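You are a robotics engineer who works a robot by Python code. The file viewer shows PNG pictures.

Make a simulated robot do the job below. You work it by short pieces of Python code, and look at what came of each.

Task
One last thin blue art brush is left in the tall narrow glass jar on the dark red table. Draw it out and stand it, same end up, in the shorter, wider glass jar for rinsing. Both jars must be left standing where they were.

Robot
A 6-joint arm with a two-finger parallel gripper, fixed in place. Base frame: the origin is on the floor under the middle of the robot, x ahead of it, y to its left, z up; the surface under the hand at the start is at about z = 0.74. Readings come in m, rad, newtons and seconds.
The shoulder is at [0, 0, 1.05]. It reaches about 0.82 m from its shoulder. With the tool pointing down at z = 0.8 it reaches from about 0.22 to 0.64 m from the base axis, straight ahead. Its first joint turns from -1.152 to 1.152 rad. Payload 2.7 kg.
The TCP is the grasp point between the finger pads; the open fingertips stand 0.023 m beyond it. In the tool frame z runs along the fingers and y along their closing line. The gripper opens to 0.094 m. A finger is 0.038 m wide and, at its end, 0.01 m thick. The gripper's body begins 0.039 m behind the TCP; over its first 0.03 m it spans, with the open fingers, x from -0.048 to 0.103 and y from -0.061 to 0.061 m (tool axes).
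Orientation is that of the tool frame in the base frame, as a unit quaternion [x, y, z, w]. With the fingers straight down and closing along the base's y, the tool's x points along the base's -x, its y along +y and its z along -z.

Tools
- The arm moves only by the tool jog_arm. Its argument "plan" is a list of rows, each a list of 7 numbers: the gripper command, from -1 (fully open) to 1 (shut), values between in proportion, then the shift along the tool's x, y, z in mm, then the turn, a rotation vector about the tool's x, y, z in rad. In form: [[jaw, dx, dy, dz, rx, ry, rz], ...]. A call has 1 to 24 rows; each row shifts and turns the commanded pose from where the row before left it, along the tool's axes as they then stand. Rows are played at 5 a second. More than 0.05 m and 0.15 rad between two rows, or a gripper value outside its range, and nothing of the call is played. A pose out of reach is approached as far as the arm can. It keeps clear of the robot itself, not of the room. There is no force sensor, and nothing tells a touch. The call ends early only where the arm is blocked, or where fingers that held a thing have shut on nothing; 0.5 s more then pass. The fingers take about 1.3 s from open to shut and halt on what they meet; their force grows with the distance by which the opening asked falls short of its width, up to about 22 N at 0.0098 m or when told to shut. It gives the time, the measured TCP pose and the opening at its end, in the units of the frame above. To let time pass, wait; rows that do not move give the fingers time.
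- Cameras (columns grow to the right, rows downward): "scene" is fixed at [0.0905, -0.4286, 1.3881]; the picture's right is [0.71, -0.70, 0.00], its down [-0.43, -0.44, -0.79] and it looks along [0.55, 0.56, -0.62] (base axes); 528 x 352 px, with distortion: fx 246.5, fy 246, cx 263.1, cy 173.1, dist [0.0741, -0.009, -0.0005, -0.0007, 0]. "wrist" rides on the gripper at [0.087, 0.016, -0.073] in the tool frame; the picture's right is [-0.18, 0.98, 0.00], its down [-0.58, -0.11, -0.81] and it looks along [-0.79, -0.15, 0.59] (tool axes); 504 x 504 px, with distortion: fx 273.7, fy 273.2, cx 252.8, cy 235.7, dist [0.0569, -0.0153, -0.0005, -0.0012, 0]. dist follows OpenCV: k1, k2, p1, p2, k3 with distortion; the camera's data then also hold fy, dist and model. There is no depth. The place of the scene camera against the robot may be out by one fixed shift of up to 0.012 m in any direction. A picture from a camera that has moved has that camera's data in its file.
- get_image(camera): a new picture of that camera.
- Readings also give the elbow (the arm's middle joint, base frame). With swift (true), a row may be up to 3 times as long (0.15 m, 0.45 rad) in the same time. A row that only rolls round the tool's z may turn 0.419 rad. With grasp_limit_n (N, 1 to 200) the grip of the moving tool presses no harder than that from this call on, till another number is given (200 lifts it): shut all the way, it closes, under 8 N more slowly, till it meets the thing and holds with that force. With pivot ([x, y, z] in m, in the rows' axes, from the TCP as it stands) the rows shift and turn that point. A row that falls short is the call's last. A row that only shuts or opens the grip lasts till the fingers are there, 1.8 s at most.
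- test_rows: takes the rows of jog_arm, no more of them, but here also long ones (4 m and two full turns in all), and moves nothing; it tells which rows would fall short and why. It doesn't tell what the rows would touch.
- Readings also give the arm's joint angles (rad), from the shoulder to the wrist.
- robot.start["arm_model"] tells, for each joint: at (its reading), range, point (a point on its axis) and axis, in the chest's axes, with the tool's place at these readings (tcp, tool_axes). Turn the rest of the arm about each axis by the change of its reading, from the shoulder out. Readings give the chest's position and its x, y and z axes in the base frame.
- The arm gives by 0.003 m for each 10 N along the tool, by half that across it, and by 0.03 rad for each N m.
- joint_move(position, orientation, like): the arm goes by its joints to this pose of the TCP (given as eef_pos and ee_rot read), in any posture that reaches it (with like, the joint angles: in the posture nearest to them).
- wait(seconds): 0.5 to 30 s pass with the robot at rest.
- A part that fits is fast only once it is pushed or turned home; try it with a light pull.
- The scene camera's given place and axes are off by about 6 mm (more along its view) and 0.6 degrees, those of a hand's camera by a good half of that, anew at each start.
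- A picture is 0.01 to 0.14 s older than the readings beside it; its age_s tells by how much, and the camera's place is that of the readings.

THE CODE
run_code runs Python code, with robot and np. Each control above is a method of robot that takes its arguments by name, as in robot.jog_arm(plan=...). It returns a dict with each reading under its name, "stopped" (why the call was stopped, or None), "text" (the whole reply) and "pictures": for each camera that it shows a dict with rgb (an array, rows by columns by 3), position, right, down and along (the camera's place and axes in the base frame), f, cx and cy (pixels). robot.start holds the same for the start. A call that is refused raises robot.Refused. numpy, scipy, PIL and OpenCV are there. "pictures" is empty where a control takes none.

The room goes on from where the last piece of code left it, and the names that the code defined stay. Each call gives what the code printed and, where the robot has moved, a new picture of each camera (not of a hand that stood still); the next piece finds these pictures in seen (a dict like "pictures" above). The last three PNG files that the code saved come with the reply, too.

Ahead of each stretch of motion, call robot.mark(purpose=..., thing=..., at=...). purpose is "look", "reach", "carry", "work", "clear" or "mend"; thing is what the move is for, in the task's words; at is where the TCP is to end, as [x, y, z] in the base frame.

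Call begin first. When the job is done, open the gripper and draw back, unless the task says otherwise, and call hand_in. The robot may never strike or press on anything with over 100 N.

Request:
begin()

```text
The code runs in /workdir/runs/start0.
clock: 0.0
eef_pos: [0.3723, -0.3028, 1.1354]
ee_rot: [0.0, 1.0, -0.001, 0.0]
gripper_width: 0.0941
joint angles: [0.581, 0.424, 0.0, 1.306, 0.0, 1.41, -0.579]
elbow: [0.1315, -0.0861, 1.3324]
chest position: [0.0005, 0.0002, 1.0498]
chest axes: [[1.0, 0.0, 0.0], [0.0, 1.0, 0.0], [0.0, 0.0, 1.0]]
at 0 s; pictures: scene, wrist
```

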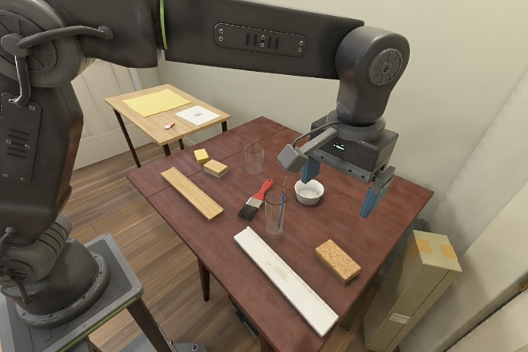

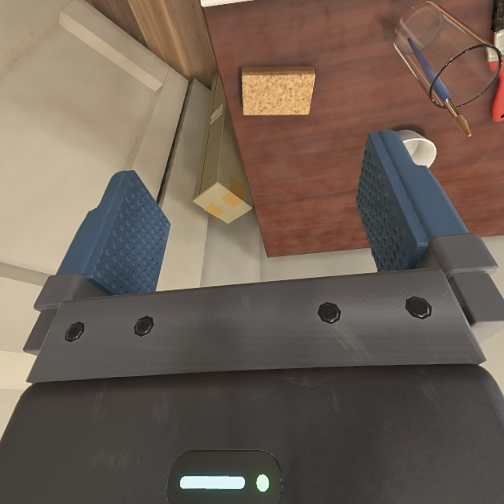

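```python
import cv2, json
from PIL import Image
S=robot.start
print({k:v for k,v in S.items() if k not in('pictures','text')})
for n,p in S['pictures'].items():
    print(n,{k:v for k,v in p.items() if k!='rgb'})
def crop(p,x0,y0,x1,y1,s,name):
    im=p['rgb'] if isinstance(p,dict) else p
    c=cv2.resize(np.asarray(im)[y0:y1,x0:x1],None,fx=s,fy=s,interpolation=cv2.INTER_CUBIC)
    Image.fromarray(c).save(name)
crop(S['pictures']['scene'],220,125,340,245,8,'a.png')
crop(S['pictures']['wrist'],364,0,504,180,6,'b.png')
crop(S['pictures']['scene'],0,0,528,352,2.5,'c.png')
```

```text
{'stopped': None, 'clock': 0.0, 'eef_pos': [0.3723, -0.3028, 1.1354], 'ee_rot': [0.0, 1.0, -0.001, 0.0], 'gripper_width': 0.0941, 'joint angles': [0.581, 0.424, 0.0, 1.306, 0.0, 1.41, -0.579], 'elbow': [0.1315, -0.0861, 1.3324], 'chest position': [0.0005, 0.0002, 1.0498], 'chest axes': [[1.0, 0.0, 0.0], [0.0, 1.0, 0.0], [0.0, 0.0, 1.0]], 'arm_model': {'at': [0.58085, 0.42446, 0.0, 1.30551, -0.0007, 1.40953, -0.58032], 'range': [[-1.11701, 1.11701], [-1.46608, 2.05949], [0.0, 0.0], [0.03491, 2.56563], [-2.86234, 2.86234], [-2.00713, 2.00713], [-3.00197, 3.00197]], 'point': [[0.0, 0.0, -0.117], [0.0, 0.0, 0.0], [0.0331, -0.0217, 0.0875], [0.1317, -0.0864, 0.28], [0.2199, -0.1444, 0.2916], [0.3729, -0.3029, 0.2571], [0.373, -0.303, 0.1921]], 'axis': [[0.0, 0.0, -1.0], [0.5488, 0.836, 0.0], [0.0, 0.0, 0.0], [0.5488, 0.836, 0.0], [0.8254, -0.5418, -0.1586], [0.5487, 0.836, -0.0008], [0.0013, -0.0018, -1.0]], 'slides': [False, False, False, False, False, False, False], 'tcp': [0.3731, -0.3032, 0.0851], 'tool_axes': [[-1.0, 0.0005, -0.0013], [0.0005, 1.0, -0.0018], [0.0013, -0.0018, -1.0]]}}
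scene {'position': array([ 0.0905, -0.4286,  1.3881]), 'right': array([ 0.7116, -0.7026,  0.    ]), 'down': array([-0.4341, -0.4396, -0.7863]), 'along': array([ 0.5525,  0.5595, -0.6178]), 'f': 246.5, 'cx': 263.1, 'cy': 173.1, 'fy': 246.0, 'dist': array([ 0.0741, -0.009 , -0.0005, -0.0007,  0.    ]), 'model': 'radial', 'age_s': 0.031}
wrist {'position': array([ 0.2859, -0.2865,  1.2068]), 'right': array([ 0.1827,  0.9832, -0.0011]), 'down': array([ 0.58  , -0.1068,  0.8075]), 'along': array([ 0.7939, -0.1482, -0.5897]), 'f': 273.7, 'cx': 252.8, 'cy': 235.7, 'fy': 273.2, 'dist': array([ 0.0569, -0.0153, -0.0005, -0.0012,  0.    ]), 'model': 'radial', 'age_s': 0.026}
at 0 s; pictures: a.png, b.png, c.png
```

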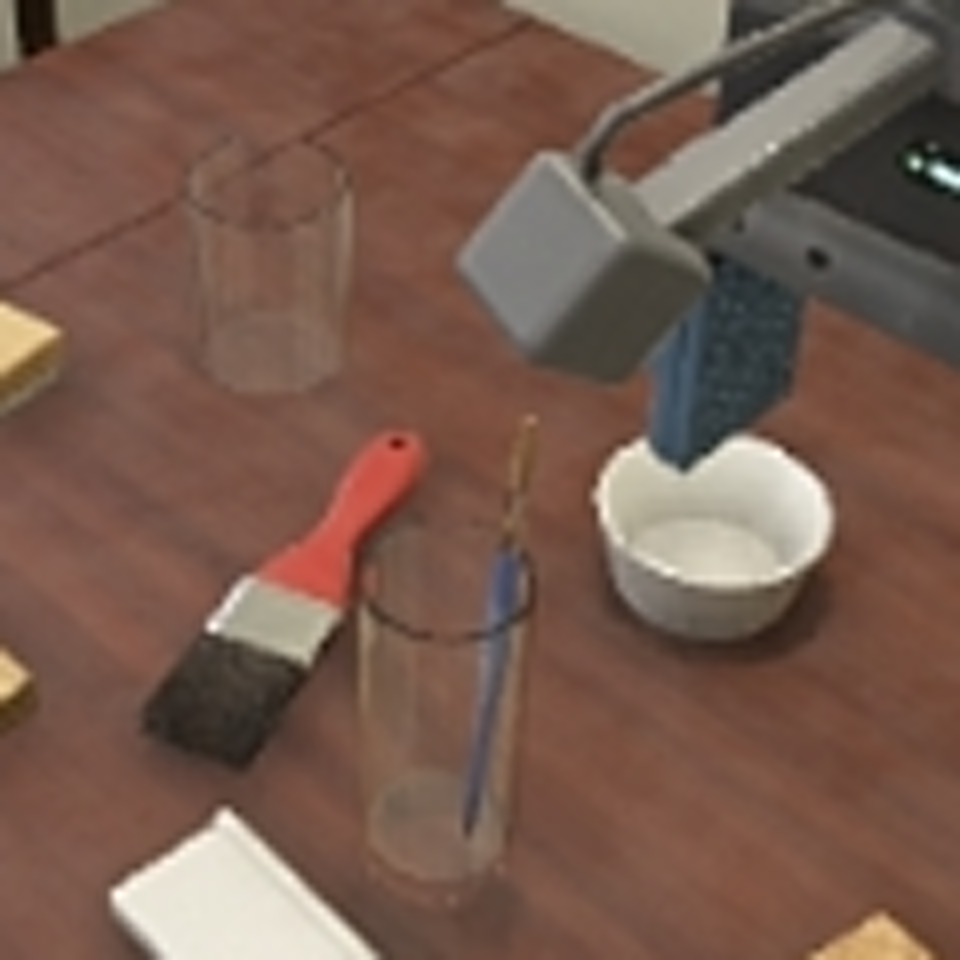

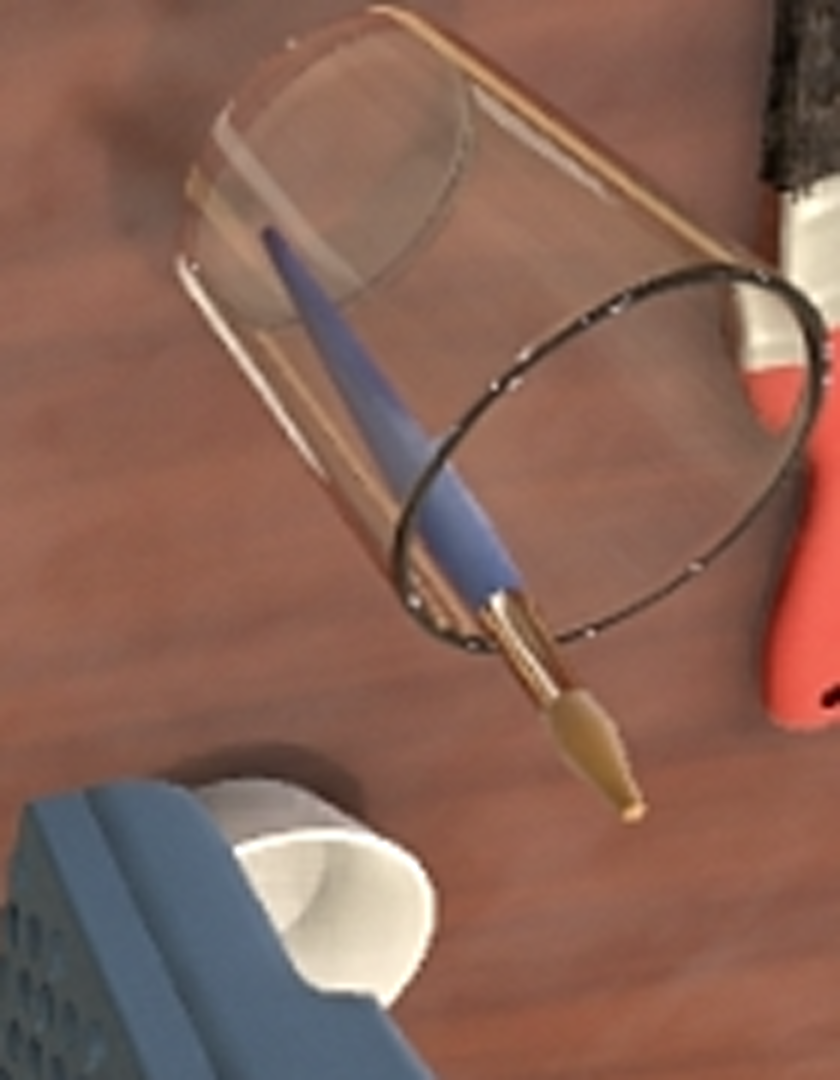

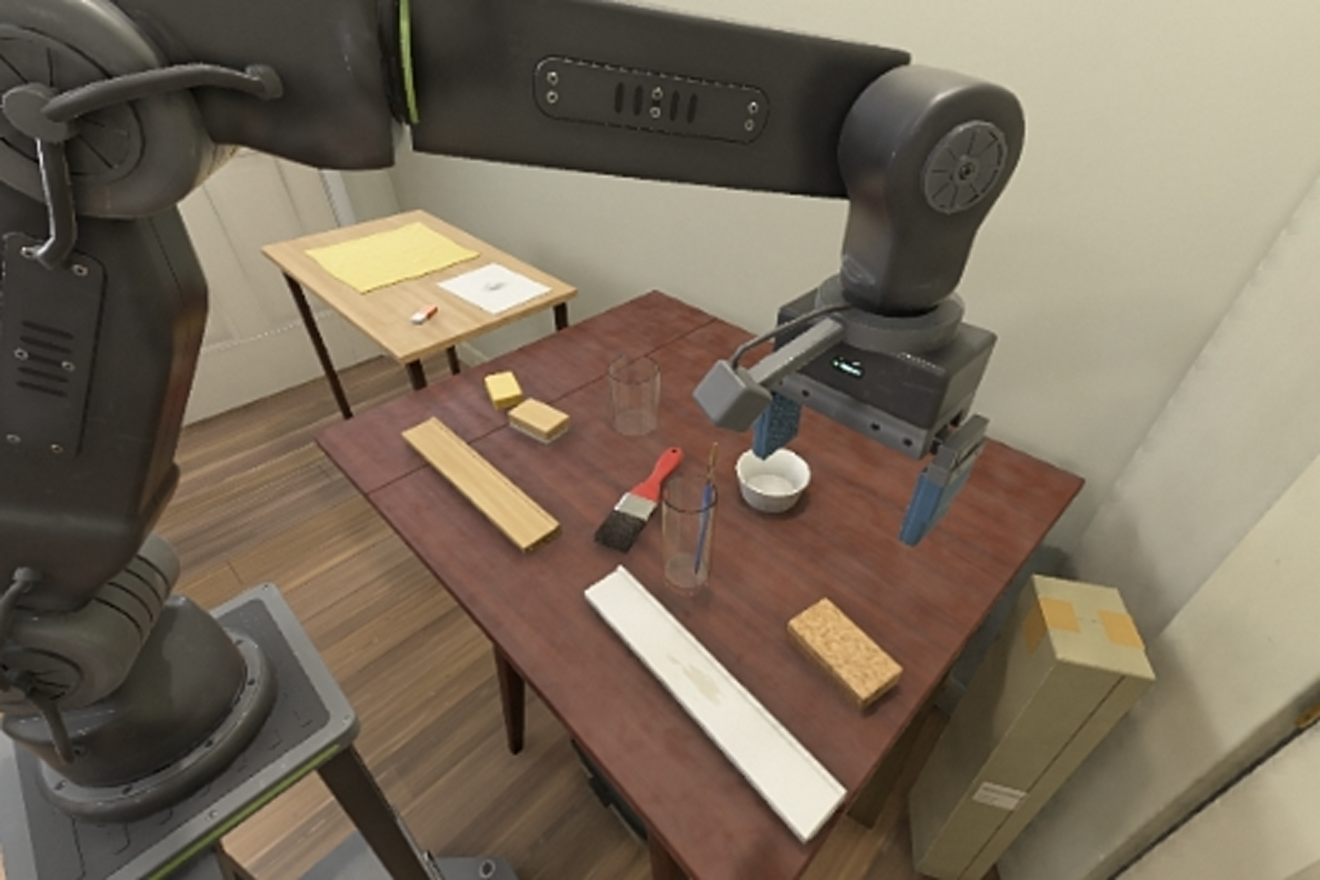

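```python
from scipy.spatial.transform import Rotation as Rot
from scipy.optimize import least_squares
np.set_printoptions(precision=4,suppress=True)
def KD(p): return np.array([[p['f'],0,p['cx']],[0,p['fy'],p['cy']],[0,0,1.]]),np.array(p['dist'],float)
def RM(p):
    M=np.array([p['right'],p['down'],p['along']],float); u,s,v=np.linalg.svd(M); return u@v
def ray(p,uv):
    K,D=KD(p); n=cv2.undistortPointsIter(np.array([[uv]],float),K,D,None,None,(3,50,1e-9))[0,0]
    d=RM(p).T@np.array([n[0],n[1],1]); return np.array(p['position'],float),d/np.linalg.norm(d)
def proj(p,X):
    K,D=KD(p); X=np.atleast_2d(X).astype(float); Xc=(X-np.array(p['position']))@RM(p).T
    return cv2.projectPoints(Xc,np.zeros(3),np.zeros(3),K,D)[0][:,0]
def onz(p,uv,z):
    o,d=ray(p,uv); return o+d*(z-o[2])/d[2]
def tri(obs):
    A=np.zeros((3,3));b=np.zeros(3);rs=[ray(p,uv) for p,uv in obs]
    for o,d in rs:
        M=np.eye(3)-np.outer(d,d);A+=M;b+=M@o
    X=np.linalg.solve(A,b); return X,[round(float(np.linalg.norm(np.cross(X-o,d))),4) for o,d in rs]
def un(u,v,x0,y0,s): return ((u+.5)/s-.5+x0,(v+.5)/s-.5+y0)
s0=S['pictures']['scene'];w0=S['pictures']['wrist']
A=lambda u,v:un(u,v,220,125,8);B=lambda u,v:un(u,v,364,0,6)
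for n,a,b in[('tip',(531,420),(634,815)),('ferr top',(518,490),(566,700)),('blue top',(507,553),(498,595)),('end',(469,835),(270,232)),('rimc',(447,580),(610,458)),('botc',(435,825),(335,180))]:
    print(n,tri([(s0,A(*a)),(w0,B(*b))]))
print('table corner',tri([(s0,un(1084,480,0,0,2.5)),(w0,(267,257))]))
print('short bottom',onz(s0,A(275,355),0.745),onz(s0,A(205,360),0.745),onz(s0,A(343,350),0.745))
for z in(.82,.84,.85,.86,.87,.88):print(z,onz(s0,A(270,183),z),np.linalg.norm(onz(s0,A(188,188),z)-onz(s0,A(352,178),z)))
```

```text
tip (array([ 0.4045, -0.1799,  1.064 ]), [0.0015, 0.0015])
ferr top (array([ 0.427 , -0.1586,  1.0135]), [0.0009, 0.0009])
blue top (array([ 0.4317, -0.1526,  0.9817]), [0.0012, 0.0012])
end (array([ 0.4574, -0.1218,  0.802 ]), [0.0006, 0.0006])
rimc (array([ 0.432 , -0.1284,  0.9537]), [0.0009, 0.0009])
botc (array([ 0.4474, -0.1142,  0.8093]), [0.0011, 0.0011])
table corner (array([ 1.0204, -0.3768,  0.7544]), [0.0032, 0.0032])
short bottom [0.6579 0.2023 0.745 ] [0.6281 0.2255 0.745 ] [0.6872 0.1798 0.745 ]
0.82 [0.6942 0.2427 0.82  ] 0.08830092736560437
0.84 [0.673 0.219 0.84 ] 0.08519228707813373
0.85 [0.6624 0.2072 0.85  ] 0.08363796693439843
0.86 [0.6517 0.1954 0.86  ] 0.08208364679066303
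0.87 [0.6411 0.1836 0.87  ] 0.08052932664692765
0.88 [0.6305 0.1718 0.88  ] 0.07897500650319242
at 0 s; pictures: none, as the robot has not moved
```

```python
print(onz(s0,A(437,848),0.74),onz(s0,A(435,825),0.755),onz(w0,B(320,165),0.74),onz(w0,B(335,180),0.755))
for z in (.88,.9,.91,.92,.93,.94,.95): print(z,onz(s0,A(447,580),z),onz(w0,B(610,458),z),np.linalg.norm(onz(s0,A(361,585),z)-onz(s0,A(535,578),z)))
crop(s0,255,170,300,245,14,'a.png')
crop(s0,235,135,275,180,20,'b.png')
crop(w0,180,0,330,130,6,'c.png')
```

```text
[ 0.4817 -0.0841  0.74  ] [ 0.4805 -0.0836  0.755 ] [ 0.4723 -0.0896  0.74  ] [ 0.47   -0.0918  0.755 ]
0.88 [ 0.4899 -0.0762  0.88  ] [ 0.4746 -0.0837  0.88  ] 0.06470298249909845
0.9 [ 0.4742 -0.0901  0.9   ] [ 0.4631 -0.0961  0.9   ] 0.06215612233381231
0.91 [ 0.4663 -0.097   0.91  ] [ 0.4573 -0.1023  0.91  ] 0.060882692251169136
0.92 [ 0.4585 -0.1039  0.92  ] [ 0.4515 -0.1085  0.92  ] 0.05960926216852593
0.93 [ 0.4506 -0.1109  0.93  ] [ 0.4458 -0.1147  0.93  ] 0.058335832085882805
0.94 [ 0.4427 -0.1178  0.94  ] [ 0.44   -0.1209  0.94  ] 0.057062402003239594
0.95 [ 0.4349 -0.1248  0.95  ] [ 0.4342 -0.1271  0.95  ] 0.055788971920596536
at 0 s; pictures: a.png, b.png, c.png
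```

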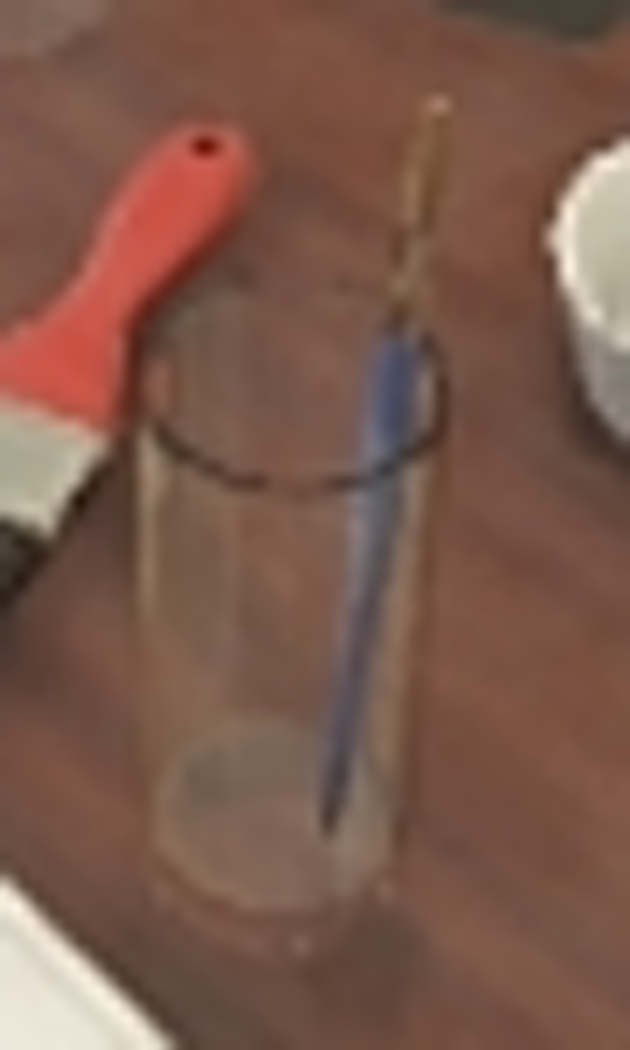

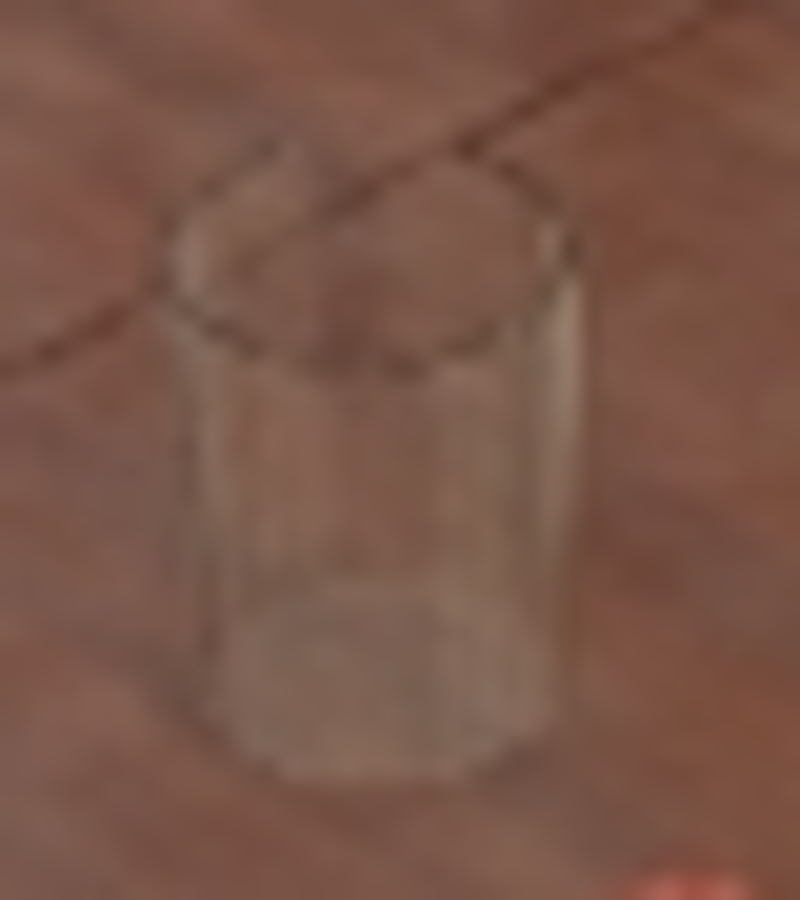

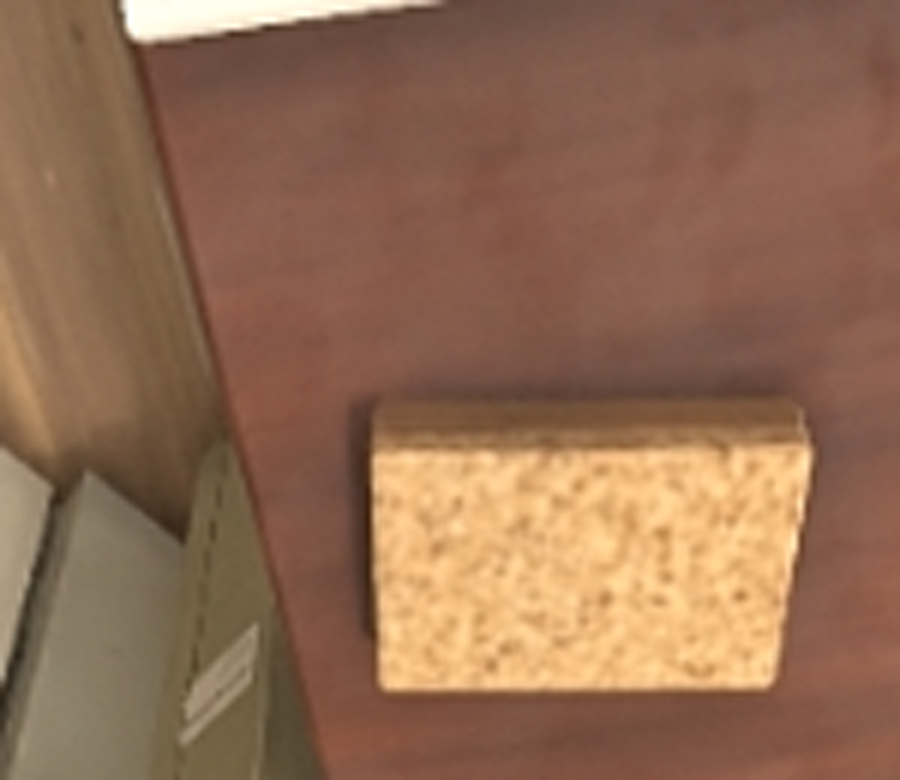

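```python
print('end',onz(s0,A(469,835),0.752),onz(w0,B(270,232),0.752))
for z in (.885,.89,.9,.91): print('blue top',onz(s0,A(507,553),z),onz(w0,B(498,595),z))
for z in (.92,.93): print('ferr top',onz(s0,A(518,490),z),onz(w0,B(566,700),z))
for z in (.94,.95,.96,.97): print('tip',onz(s0,A(531,420),z),onz(w0,B(634,815),z))
def Rtool(yaw,th):
    z=np.array([np.sin(th),0,-np.cos(th)]);y=np.array([0,1.,0]);x=np.cross(y,z)
    return Rot.from_euler('z',yaw)*Rot.from_matrix(np.array([x,y,z]).T)
def jaw(w): return float(np.clip(1-2*w/0.094,-1,1))
def rows_from(p,R,poses):
    rows=[]
    for (q,Q,j) in poses:
        d=R.inv().apply(np.array(q)-p)*1000; r=(R.inv()*Q).as_rotvec()
        rows.append([float(j)]+[float(a) for a in d]+[float(a) for a in r]); p=np.array(q);R=Q
    return rows
def ease(t): return 0.5-0.5*np.cos(np.pi*t)
def line(p,R,q,Q,j0,j1,n):
    rv=(R.inv()*Q).as_rotvec()
    return [(p+(np.array(q)-p)*ease(i/n),R*Rot.from_rotvec(rv*ease(i/n)),j0+(j1-j0)*i/n) for i in range(1,n+1)]
def pose(r): return np.array(r['eef_pos']),Rot.from_quat(r['ee_rot'])
def show(r): print({k:v for k,v in r.items() if k in('stopped','clock','eef_pos','ee_rot','gripper_width','joint angles')})
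p,R=pose(S)
pre=np.array([0.435,-0.078,0.985]);Rpre=Rtool(np.arctan2(pre[1],pre[0]),np.radians(25))
rows=rows_from(p,R,line(p,R,pre,Rpre,-1,jaw(0.05),11))
print(np.array(rows))
print(robot.test_rows(plan=rows)['text'])
Rd=Rtool(np.arctan2(.2,.655),np.radians(32))
print(robot.test_rows(plan=rows_from(p,R,[(pre,Rpre,0),([.505,-.09,.925],Rpre,0),([.49,-.09,1.09],Rpre,0),([.655,.2,1.06],Rd,0),([.655,.2,.93],Rd,0)]))['text'])
```

```text
end [ 0.4884 -0.095   0.752 ] [ 0.4789 -0.102   0.752 ]
blue top [ 0.5125 -0.0854  0.885 ] [ 0.4947 -0.0968  0.885 ]
blue top [ 0.5083 -0.0889  0.89  ] [ 0.4915 -0.0997  0.89  ]
blue top [ 0.4999 -0.0957  0.9   ] [ 0.485  -0.1056  0.9   ]
blue top [ 0.4915 -0.1025  0.91  ] [ 0.4785 -0.1115  0.91  ]
ferr top [ 0.5108 -0.0899  0.92  ] [ 0.4953 -0.0982  0.92  ]
ferr top [ 0.5019 -0.0972  0.93  ] [ 0.488  -0.1048  0.93  ]
tip [ 0.525  -0.0822  0.94  ] [ 0.5071 -0.0906  0.94  ]
tip [ 0.5153 -0.0899  0.95  ] [ 0.4989 -0.098   0.95  ]
tip [ 0.5056 -0.0977  0.96  ] [ 0.4906 -0.1053  0.96  ]
tip [ 0.4959 -0.1054  0.97  ] [ 0.4823 -0.1126  0.97  ]
[[-0.9149 -1.2699  4.5591  3.037   0.0007 -0.0088  0.0035]
 [-0.8298 -3.5814 13.3274  8.8872  0.0022 -0.0257  0.0103]
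 [-0.7447 -5.0664 21.0953 14.1018  0.0034 -0.0405  0.0163]
 [-0.6596 -5.3274 27.2585 18.2625  0.0044 -0.0521  0.021 ]
 [-0.5745 -4.3339 31.2907 20.9632  0.005  -0.0594  0.0239]
 [-0.4894 -2.4354 32.8046 21.8906  0.0052 -0.0619  0.0249]
 [-0.4043 -0.2525 31.6177 20.919   0.005  -0.0594  0.0239]
 [-0.3191  1.5269 27.7974 18.163   0.0044 -0.0521  0.021 ]
 [-0.234   2.374  21.6629 13.9507  0.0034 -0.0405  0.0163]
 [-0.1489  2.0866 13.7428  8.7298  0.0022 -0.0257  0.0103]
 [-0.0638  0.8401  4.7065  2.9605  0.0007 -0.0088  0.0035]]
every row is in reach
every row is in reach
at 0 s; pictures: scene, wrist
```

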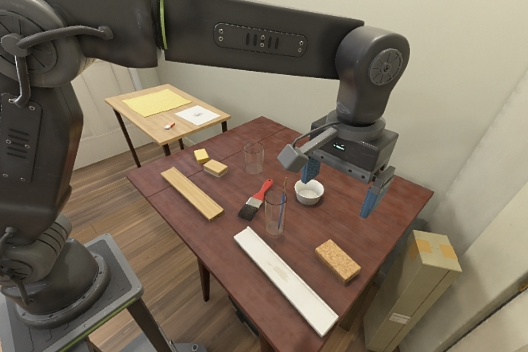

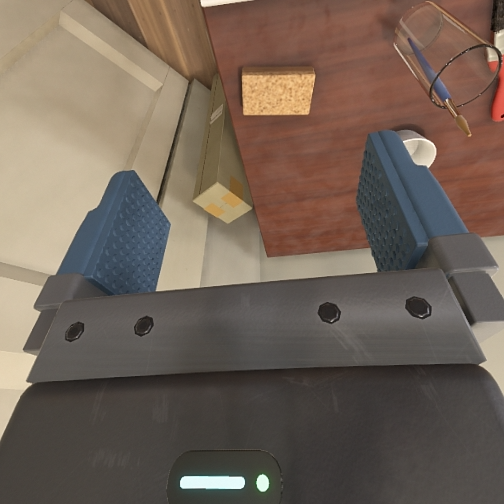

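```python
pre=np.array([0.432,-0.087,0.985]);Rpre=Rtool(np.arctan2(pre[1],pre[0]),np.radians(25))
rows=rows_from(p,R,line(p,R,pre,Rpre,-1,jaw(0.05),11))
robot.mark(purpose='reach',thing='thin blue art brush',at=pre.tolist())
r1=robot.jog_arm(plan=rows);show(r1)
```

```text
{'stopped': None, 'clock': 2.6, 'eef_pos': [0.433, -0.0873, 0.9846], 'ee_rot': [0.095, 0.972, -0.02, 0.213], 'gripper_width': 0.0502, 'joint angles': [0.07, 0.295, 0.0, 2.086, -0.159, 0.337, 0.265]}
at 3 s; pictures: scene, wrist
```

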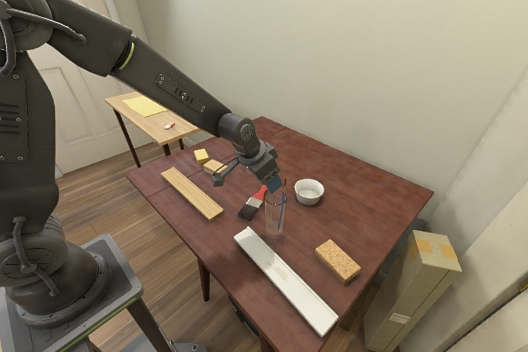

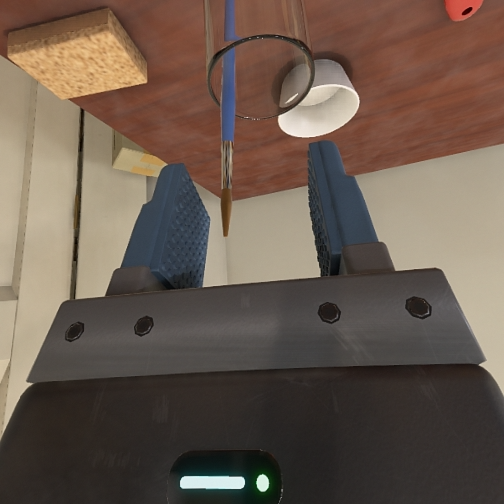

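```python
s1=seen['scene'];w1=seen['wrist']
print({k:v for k,v in w1.items() if k!='rgb'})
crop(w1,190,0,330,250,5,'a.png')
crop(s1,220,125,340,245,8,'b.png')
crop(w0,420,35,504,145,10,'c.png')
```

```text
{'position': array([ 0.3299, -0.0501,  1.0151]), 'right': array([0.3558, 0.9314, 0.0771]), 'down': array([ 0.1667, -0.1444,  0.9754]), 'along': array([ 0.9196, -0.3342, -0.2066]), 'f': 273.7, 'cx': 252.8, 'cy': 235.7, 'fy': 273.2, 'dist': array([ 0.0569, -0.0153, -0.0005, -0.0012,  0.    ]), 'model': 'radial', 'age_s': 0.023}
at 3 s; pictures: a.png, b.png, c.png
```

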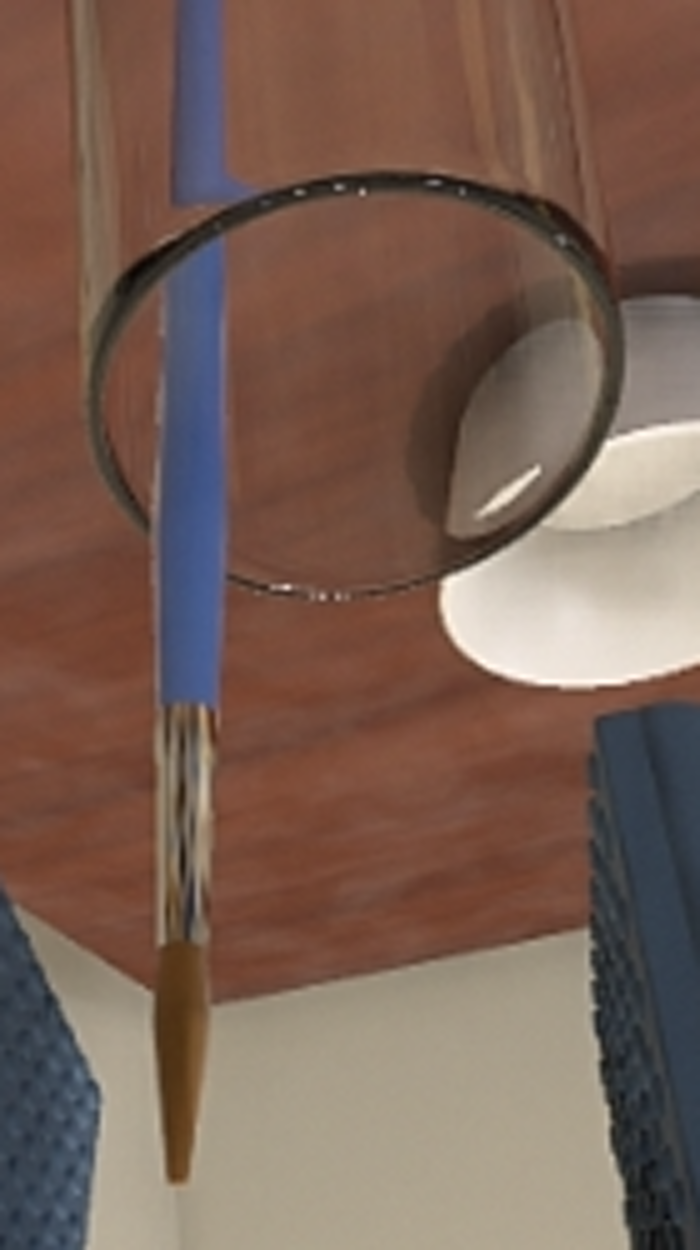

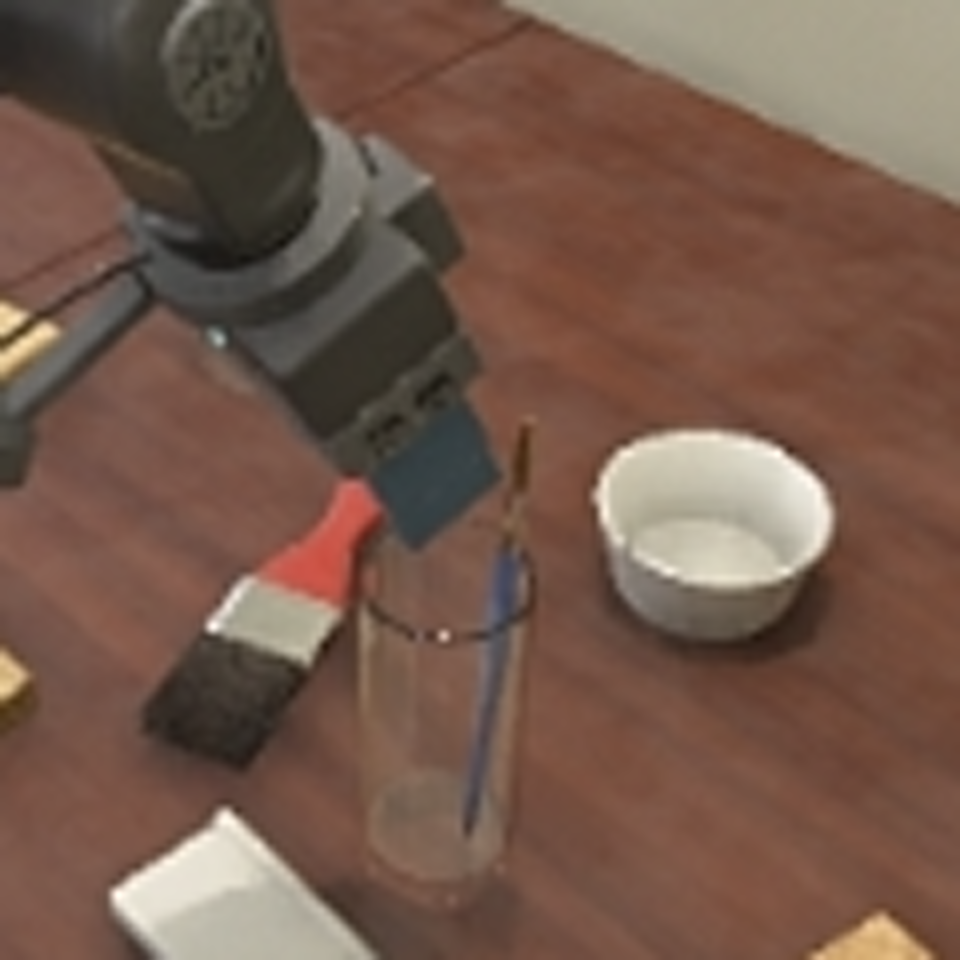

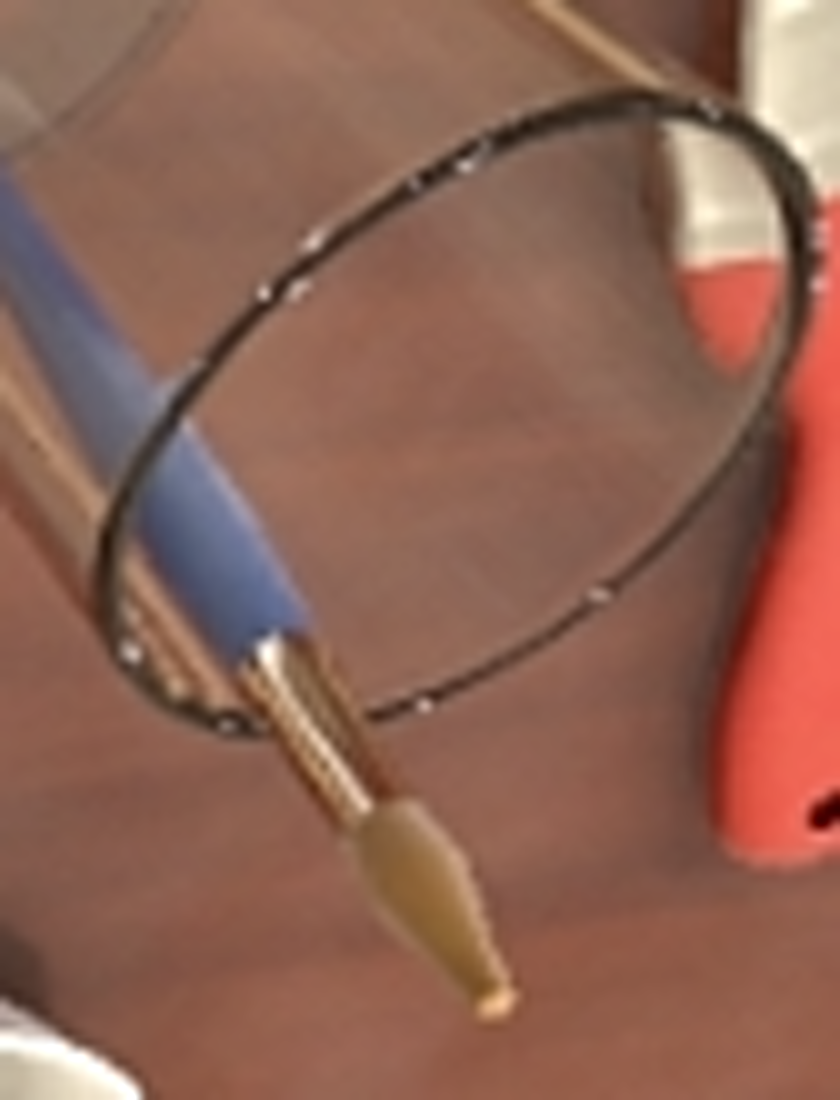

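```python
C=lambda u,v:un(u,v,190,0,5);D=lambda u,v:un(u,v,420,35,10)
feat={'tip':(A(531,420),D(495,1000),C(178,1183)),'ferr top':(A(518,490),D(385,830),C(182,944)),'blue top':(A(507,551),D(275,660),C(188,707))}
for n,(a,b,c) in feat.items():
    print(n,tri([(w0,b),(w1,c)]),tri([(s0,a),(w1,c)]))
rim1=[C(*q) for q in[(96,400),(118,305),(200,235),(290,192),(380,181),(480,196),(560,238),(605,295),(616,360),(595,450),(530,527),(440,575),(330,597),(240,582),(140,532),(108,475)]]
rim0=[D(*q) for q in[(106,580),(135,480),(205,370),(320,255),(420,182),(530,127),(640,103),(740,122),(790,180),(805,260),(785,370),(715,485),(600,597),(500,668),(400,712),(230,728),(160,700),(120,650)]]
rims=[A(*q) for q in[(362,590),(385,622),(440,638),(490,632),(522,610),(533,580),(522,552)]]
def fitrim(obs,x0):
    def f(x):
        res=[]
        for p_,pts in obs:
            for uv in pts:
                X=onz(p_,uv,x[2]);res.append((np.linalg.norm(X[:2]-x[:2])-x[3])/np.linalg.norm(X-p_['position'])*p_['f'])
        return res
    r=least_squares(f,x0);return r.x,np.sqrt(np.mean(r.fun**2))
print(fitrim([(w0,rim0),(w1,rim1)],[.47,-.09,.89,.03]))
print(fitrim([(s0,rims),(w1,rim1)],[.47,-.09,.89,.03]))
print('corner',tri([(w0,(267,257)),(w1,C(180,1008))]),tri([(s0,un(1084,480,0,0,2.5)),(w1,C(180,1008))]))
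print('hole',tri([(s0,A(398,443)),(w1,(466.5,11))]))
crop(w1,0,0,170,120,6,'a.png');crop(s0,300,225,375,295,12,'b.png');crop(w1,420,0,504,40,10,'c.png')
```

```text
tip (array([ 0.4734, -0.12  ,  0.9801]), [0.0006, 0.0006]) (array([ 0.4789, -0.1196,  0.9828]), [0.004, 0.004])
ferr top (array([ 0.4745, -0.1176,  0.9506]), [0.0001, 0.0001]) (array([ 0.4774, -0.1168,  0.9526]), [0.0035, 0.0035])
blue top (array([ 0.4753, -0.1152,  0.9186]), [0.0002, 0.0002]) (array([ 0.477 , -0.1135,  0.9223]), [0.0041, 0.0041])
(array([ 0.4727, -0.0894,  0.8902,  0.0319]), np.float64(0.5326905013086618))
(array([ 0.4709, -0.0887,  0.892 ,  0.0315]), np.float64(1.5354203885550433))
corner (array([ 1.0296, -0.3799,  0.7433]), [0.0017, 0.0017]) (array([ 1.029 , -0.3775,  0.7468]), [0.005, 0.005])
hole (array([0.637 , 0.0898, 0.7549]), [0.0055, 0.0055])
at 3 s; pictures: a.png, b.png, c.png
```

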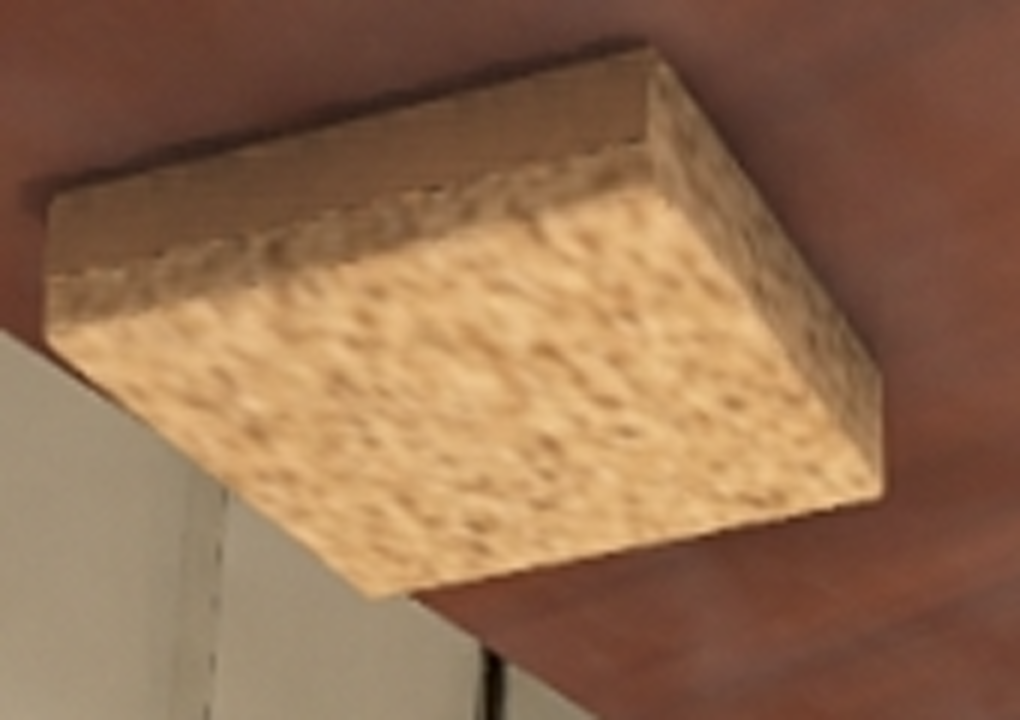

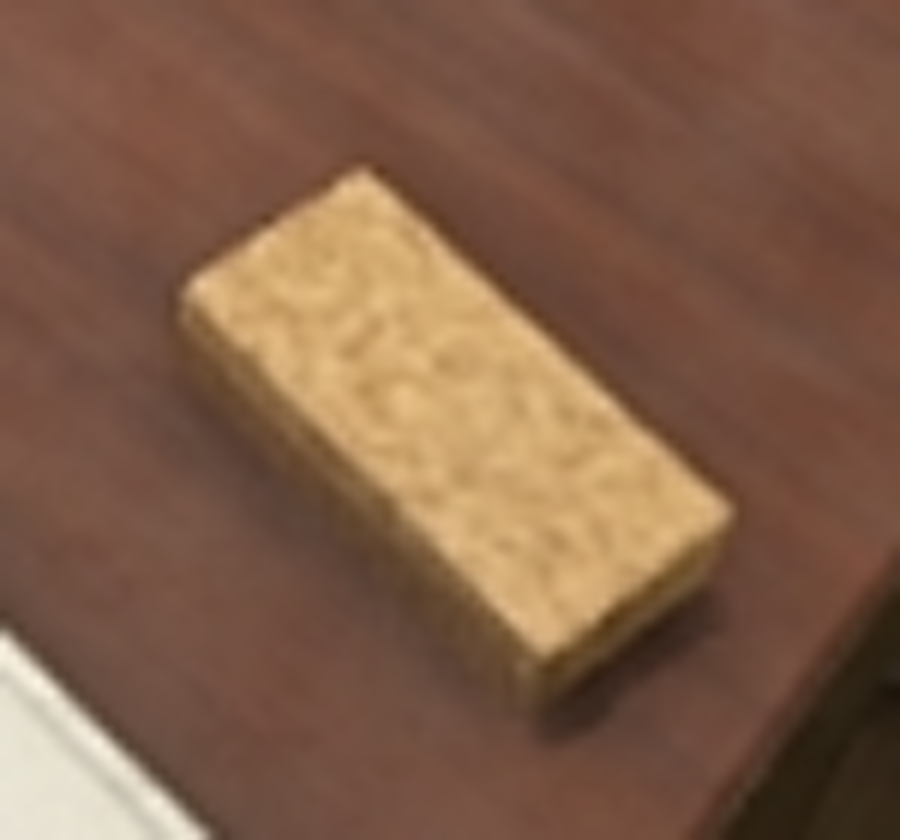

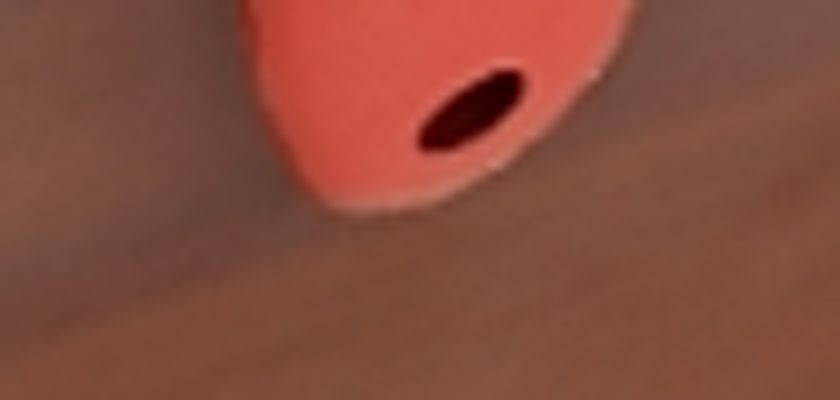

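```python
def overlay(pic,polys,box,s,name):
    x0,y0,x1,y1=box
    c=cv2.resize(np.asarray(pic['rgb'])[y0:y1,x0:x1],None,fx=s,fy=s,interpolation=cv2.INTER_CUBIC).copy()
    for P,col in polys:
        uv=(proj(pic,P)-[x0,y0]+.5)*s-.5
        cv2.polylines(c,[np.round(uv).astype(np.int32)],False,col,1,cv2.LINE_AA)
    Image.fromarray(c).save(name)
def pads(r):
    p,R=pose(r);w=r['gripper_width']/2
    return [(p+R.apply([[.019,sg*w,-.02],[.019,sg*w,.023],[-.019,sg*w,.023],[-.019,sg*w,-.02],[.019,sg*w,-.02]]),(0,255,0)) for sg in(-1,1)]
overlay(w1,pads(r1),(90,120,410,320),4,'a.png')
overlay(w0,pads(S),(30,110,504,320),3,'b.png')
overlay(s1,pads(r1),(245,150,300,215),14,'c.png')
am=S['arm_model']
def FK(q):
    T=np.eye(4)
    for i in range(7):
        if i==2: continue
        a=np.array(am['axis'][i]);a/=np.linalg.norm(a);pt=np.array(am['point'][i])
        M=Rot.from_rotvec(a*(q[i]-am['at'][i])).as_matrix();E=np.eye(4);E[:3,:3]=M;E[:3,3]=pt-M@pt;T=T@E
    return T[:3,:3]@np.array(am['tcp'])+T[:3,3]+[0,0,1.05],Rot.from_matrix(T[:3,:3]@np.array(am['tool_axes']).T)
def IK(p,R,q0):
    def f(q):
        a,b=FK(q);return np.r_[a-p,0.2*(b*R.inv()).as_rotvec(),1e-4*(q-q0)]
    r=least_squares(f,np.array(q0,float));return r.x,np.linalg.norm(r.fun[:6])
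a,b=FK(r1['joint angles']);print(a,b.as_quat(),Rpre.as_quat())
```

```text
[ 0.4327 -0.0875  0.9845] [ 0.0957  0.9722 -0.0209  0.2126] [ 0.0969  0.9715 -0.0215  0.2154]
at 3 s; pictures: a.png, b.png, c.png
```

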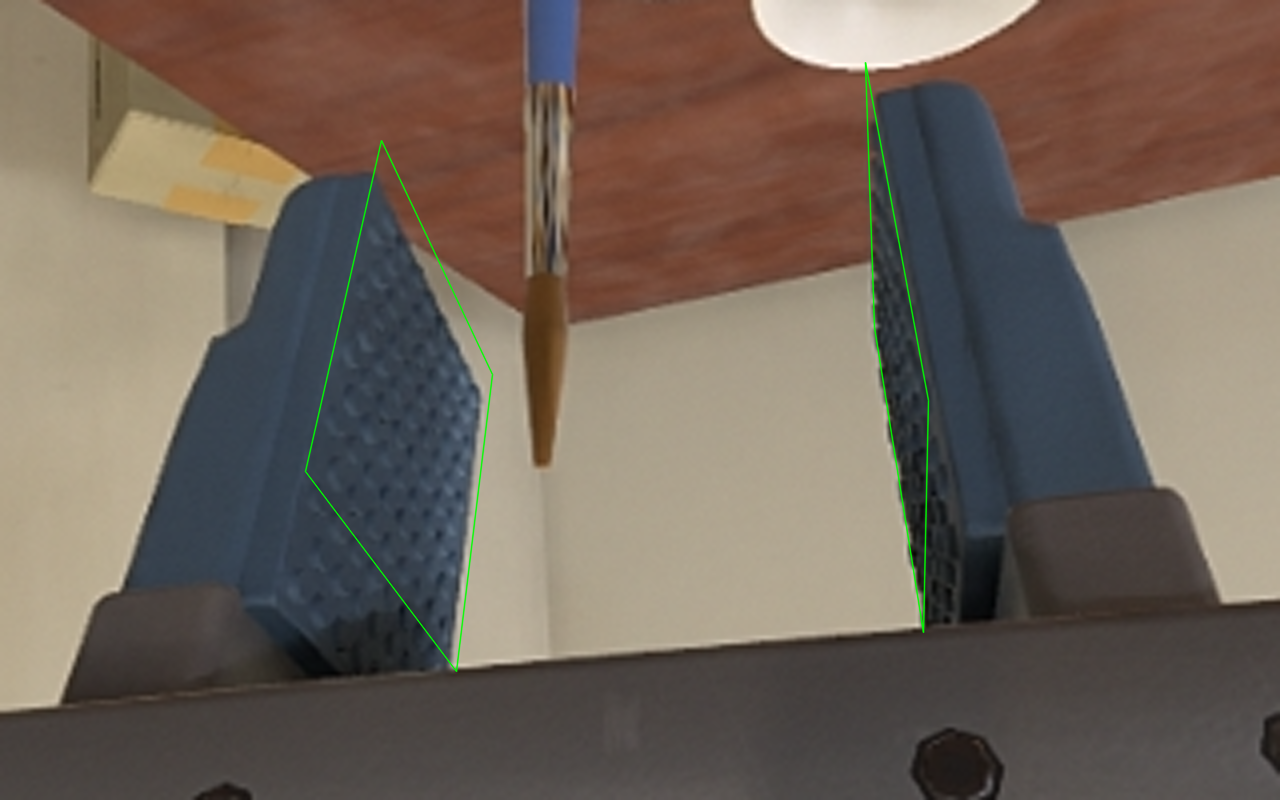

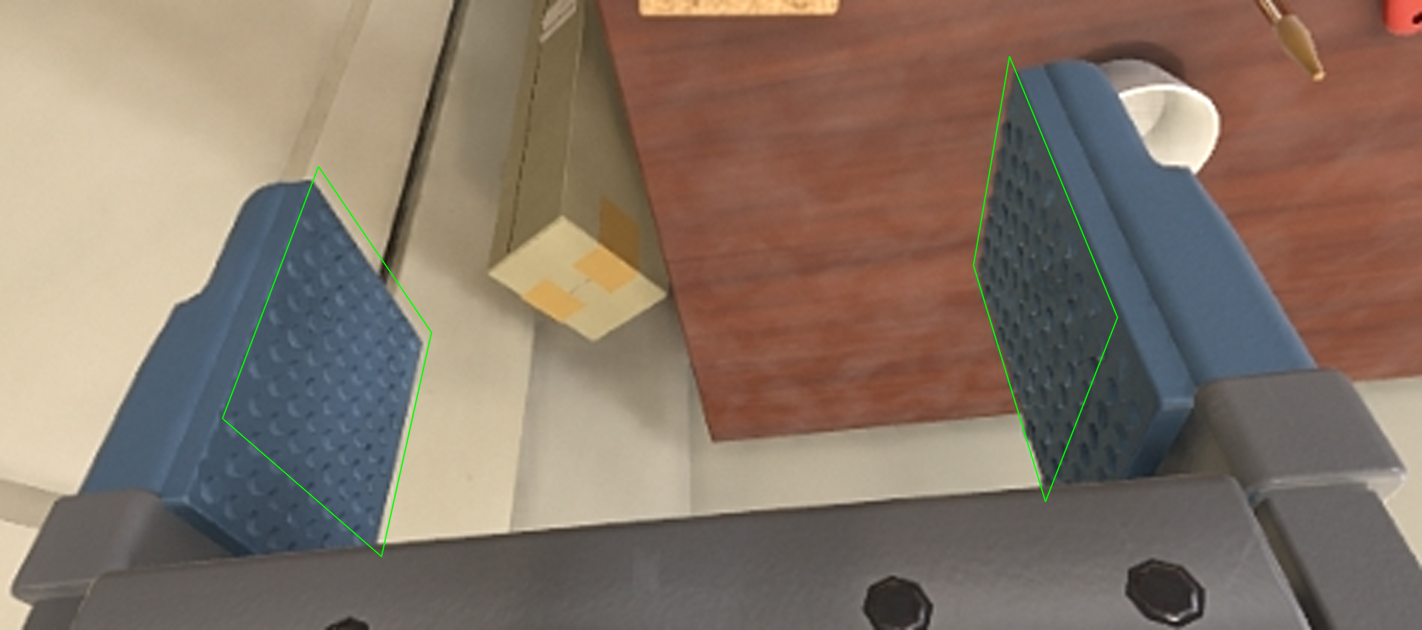

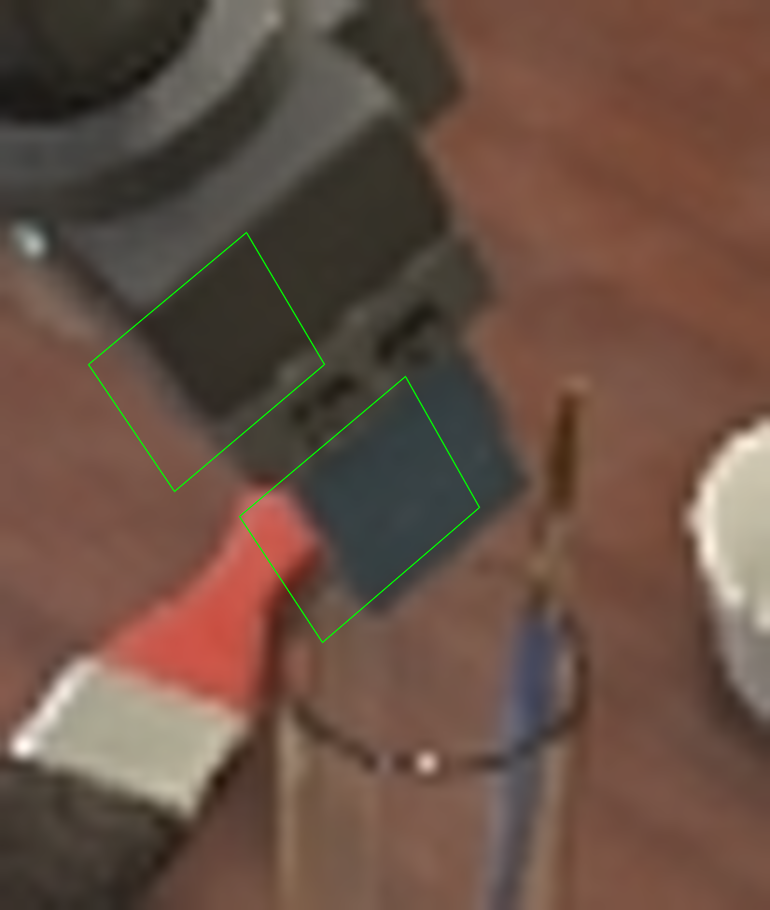

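```python
Pb=np.array([0.4753,-0.1152,0.9186]);Pt=np.array([0.4734,-0.120,0.9801]);Pe=np.array([0.4789,-0.102,0.752])
bax=(Pt-Pe)/np.linalg.norm(Pt-Pe)
def tiltto(b):
    ax=np.cross([0,0,1.],b);return Rot.from_rotvec(ax/np.linalg.norm(ax)*np.arccos(b[2]))
yaw=-0.27
Rg=tiltto(bax)*Rtool(yaw,np.radians(26))
fw=tiltto(bax).apply([np.cos(yaw),np.sin(yaw),0])
G=Pb+0.0165*bax-0.012*fw
print(G,[Rg.inv().apply(X-G) for X in(Pt,Pb,Pe)])
def bez(P,t):
    P=[np.array(a,float) for a in P]
    while len(P)>1:P=[a+(b-a)*t for a,b in zip(P,P[1:])]
    return P[0]
p,R=pose(r1);rv=(R.inv()*Rg).as_rotvec();n=8
ctrl=[p,p+[-0.002,-0.024,-0.018],G+[-0.016,0.003,0.008],G]
poses=[(bez(ctrl,ease(i/n)),R*Rot.from_rotvec(rv*ease(i/n)),jaw(0.05-0.018*max(0,i-3)/(n-3))) for i in range(1,n+1)]
q=np.array(r1['joint angles'])
for a,b,j in poses:
    q,e=IK(a,b,q);print(a,q,'tip',b.inv().apply(Pt-a),'blue',b.inv().apply(Pb-a))
rows=rows_from(p,R,poses);print(robot.test_rows(plan=rows)['text'])
```

```text
[ 0.4633 -0.1133  0.935 ] [array([-0.0302, -0.0001, -0.0356]), array([-0.0036,  0.    ,  0.0201]), array([ 0.0701, -0.0001,  0.1702])]
[ 0.4329 -0.0899  0.9825] [ 0.0779  0.3006  0.      2.084  -0.1415  0.33    0.2445] tip [-0.0405 -0.0215  0.0212] blue [-0.0155 -0.0167  0.0775]
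[ 0.4332 -0.0963  0.9764] [ 0.0965  0.318   0.      2.0797 -0.1107  0.3114  0.2101] tip [-0.0417 -0.0149  0.0151] blue [-0.0165 -0.0107  0.0713]
[ 0.4358 -0.1032  0.967 ] [ 0.1167  0.3486  0.      2.0676 -0.0683  0.2862  0.1685] tip [-0.0421 -0.0079  0.0051] blue [-0.0167 -0.0044  0.0612]
[ 0.4414 -0.1082  0.9561] [ 0.1309  0.3886  0.      2.0457 -0.0233  0.2612  0.1321] tip [-0.041  -0.0031 -0.0073] blue [-0.0151 -0.0006  0.0487]
[ 0.449  -0.1108  0.9463] [0.1383 0.4293 0.     2.017  0.0178 0.2429 0.1053] tip [-0.0381 -0.001  -0.0193] blue [-0.0119  0.0006  0.0365]
[ 0.4563 -0.1121  0.9395] [0.1418 0.4617 0.     1.9885 0.0508 0.234  0.0867] tip [-0.0345 -0.0004 -0.0286] blue [-0.008   0.0004  0.0272]
[ 0.4615 -0.113   0.936 ] [0.1439 0.4813 0.     1.9678 0.0724 0.2318 0.075 ] tip [-0.0314 -0.0001 -0.0339] blue [-0.0048  0.0001  0.0218]
[ 0.4633 -0.1133  0.935 ] [0.1447 0.4876 0.     1.9603 0.0799 0.2318 0.0708] tip [-0.0302 -0.0001 -0.0356] blue [-0.0036  0.      0.0201]
every row is in reach
at 3 s; pictures: scene, wrist
```

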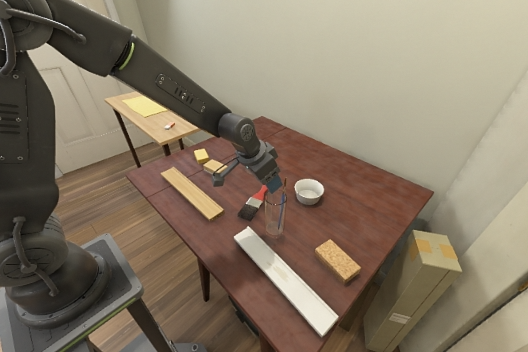

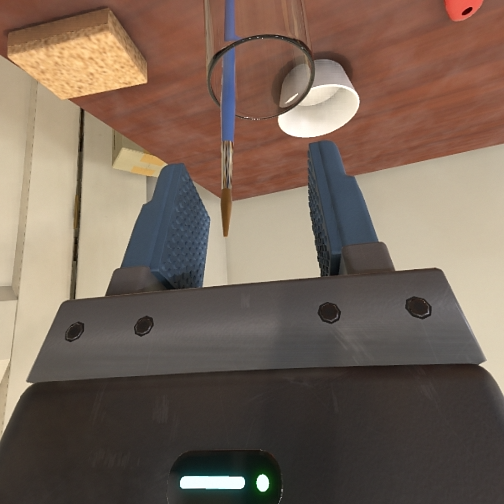

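```python
robot.mark(purpose='reach',thing='thin blue art brush',at=G.tolist())
r2=robot.jog_arm(plan=rows);show(r2)
w2=robot.get_image(camera='wrist')['pictures']['wrist'];s2=robot.get_image(camera='scene')['pictures']['scene']
def circ(c,z,r): 
    t=np.linspace(0,2*np.pi,60);return np.c_[c[0]+r*np.cos(t),c[1]+r*np.sin(t),np.full(60,z)]
overlay(w2,pads(r2)+[(np.array([Pt,Pb,Pb+[0,.005,0]]),(255,0,0)),(circ([.4727,-.0894],.8902,.0319),(0,255,255))],(150,0,400,310),4,'a.png')
crop(s2,255,160,310,245,12,'b.png')
```

```text
{'stopped': None, 'clock': 4.5, 'eef_pos': [0.4628, -0.1141, 0.9356], 'ee_rot': [0.139, 0.963, 0.006, 0.233], 'gripper_width': 0.0321, 'joint angles': [0.143, 0.485, 0.0, 1.97, 0.056, 0.215, 0.093]}
at 5 s; pictures: scene, wrist, a.png, b.png
```

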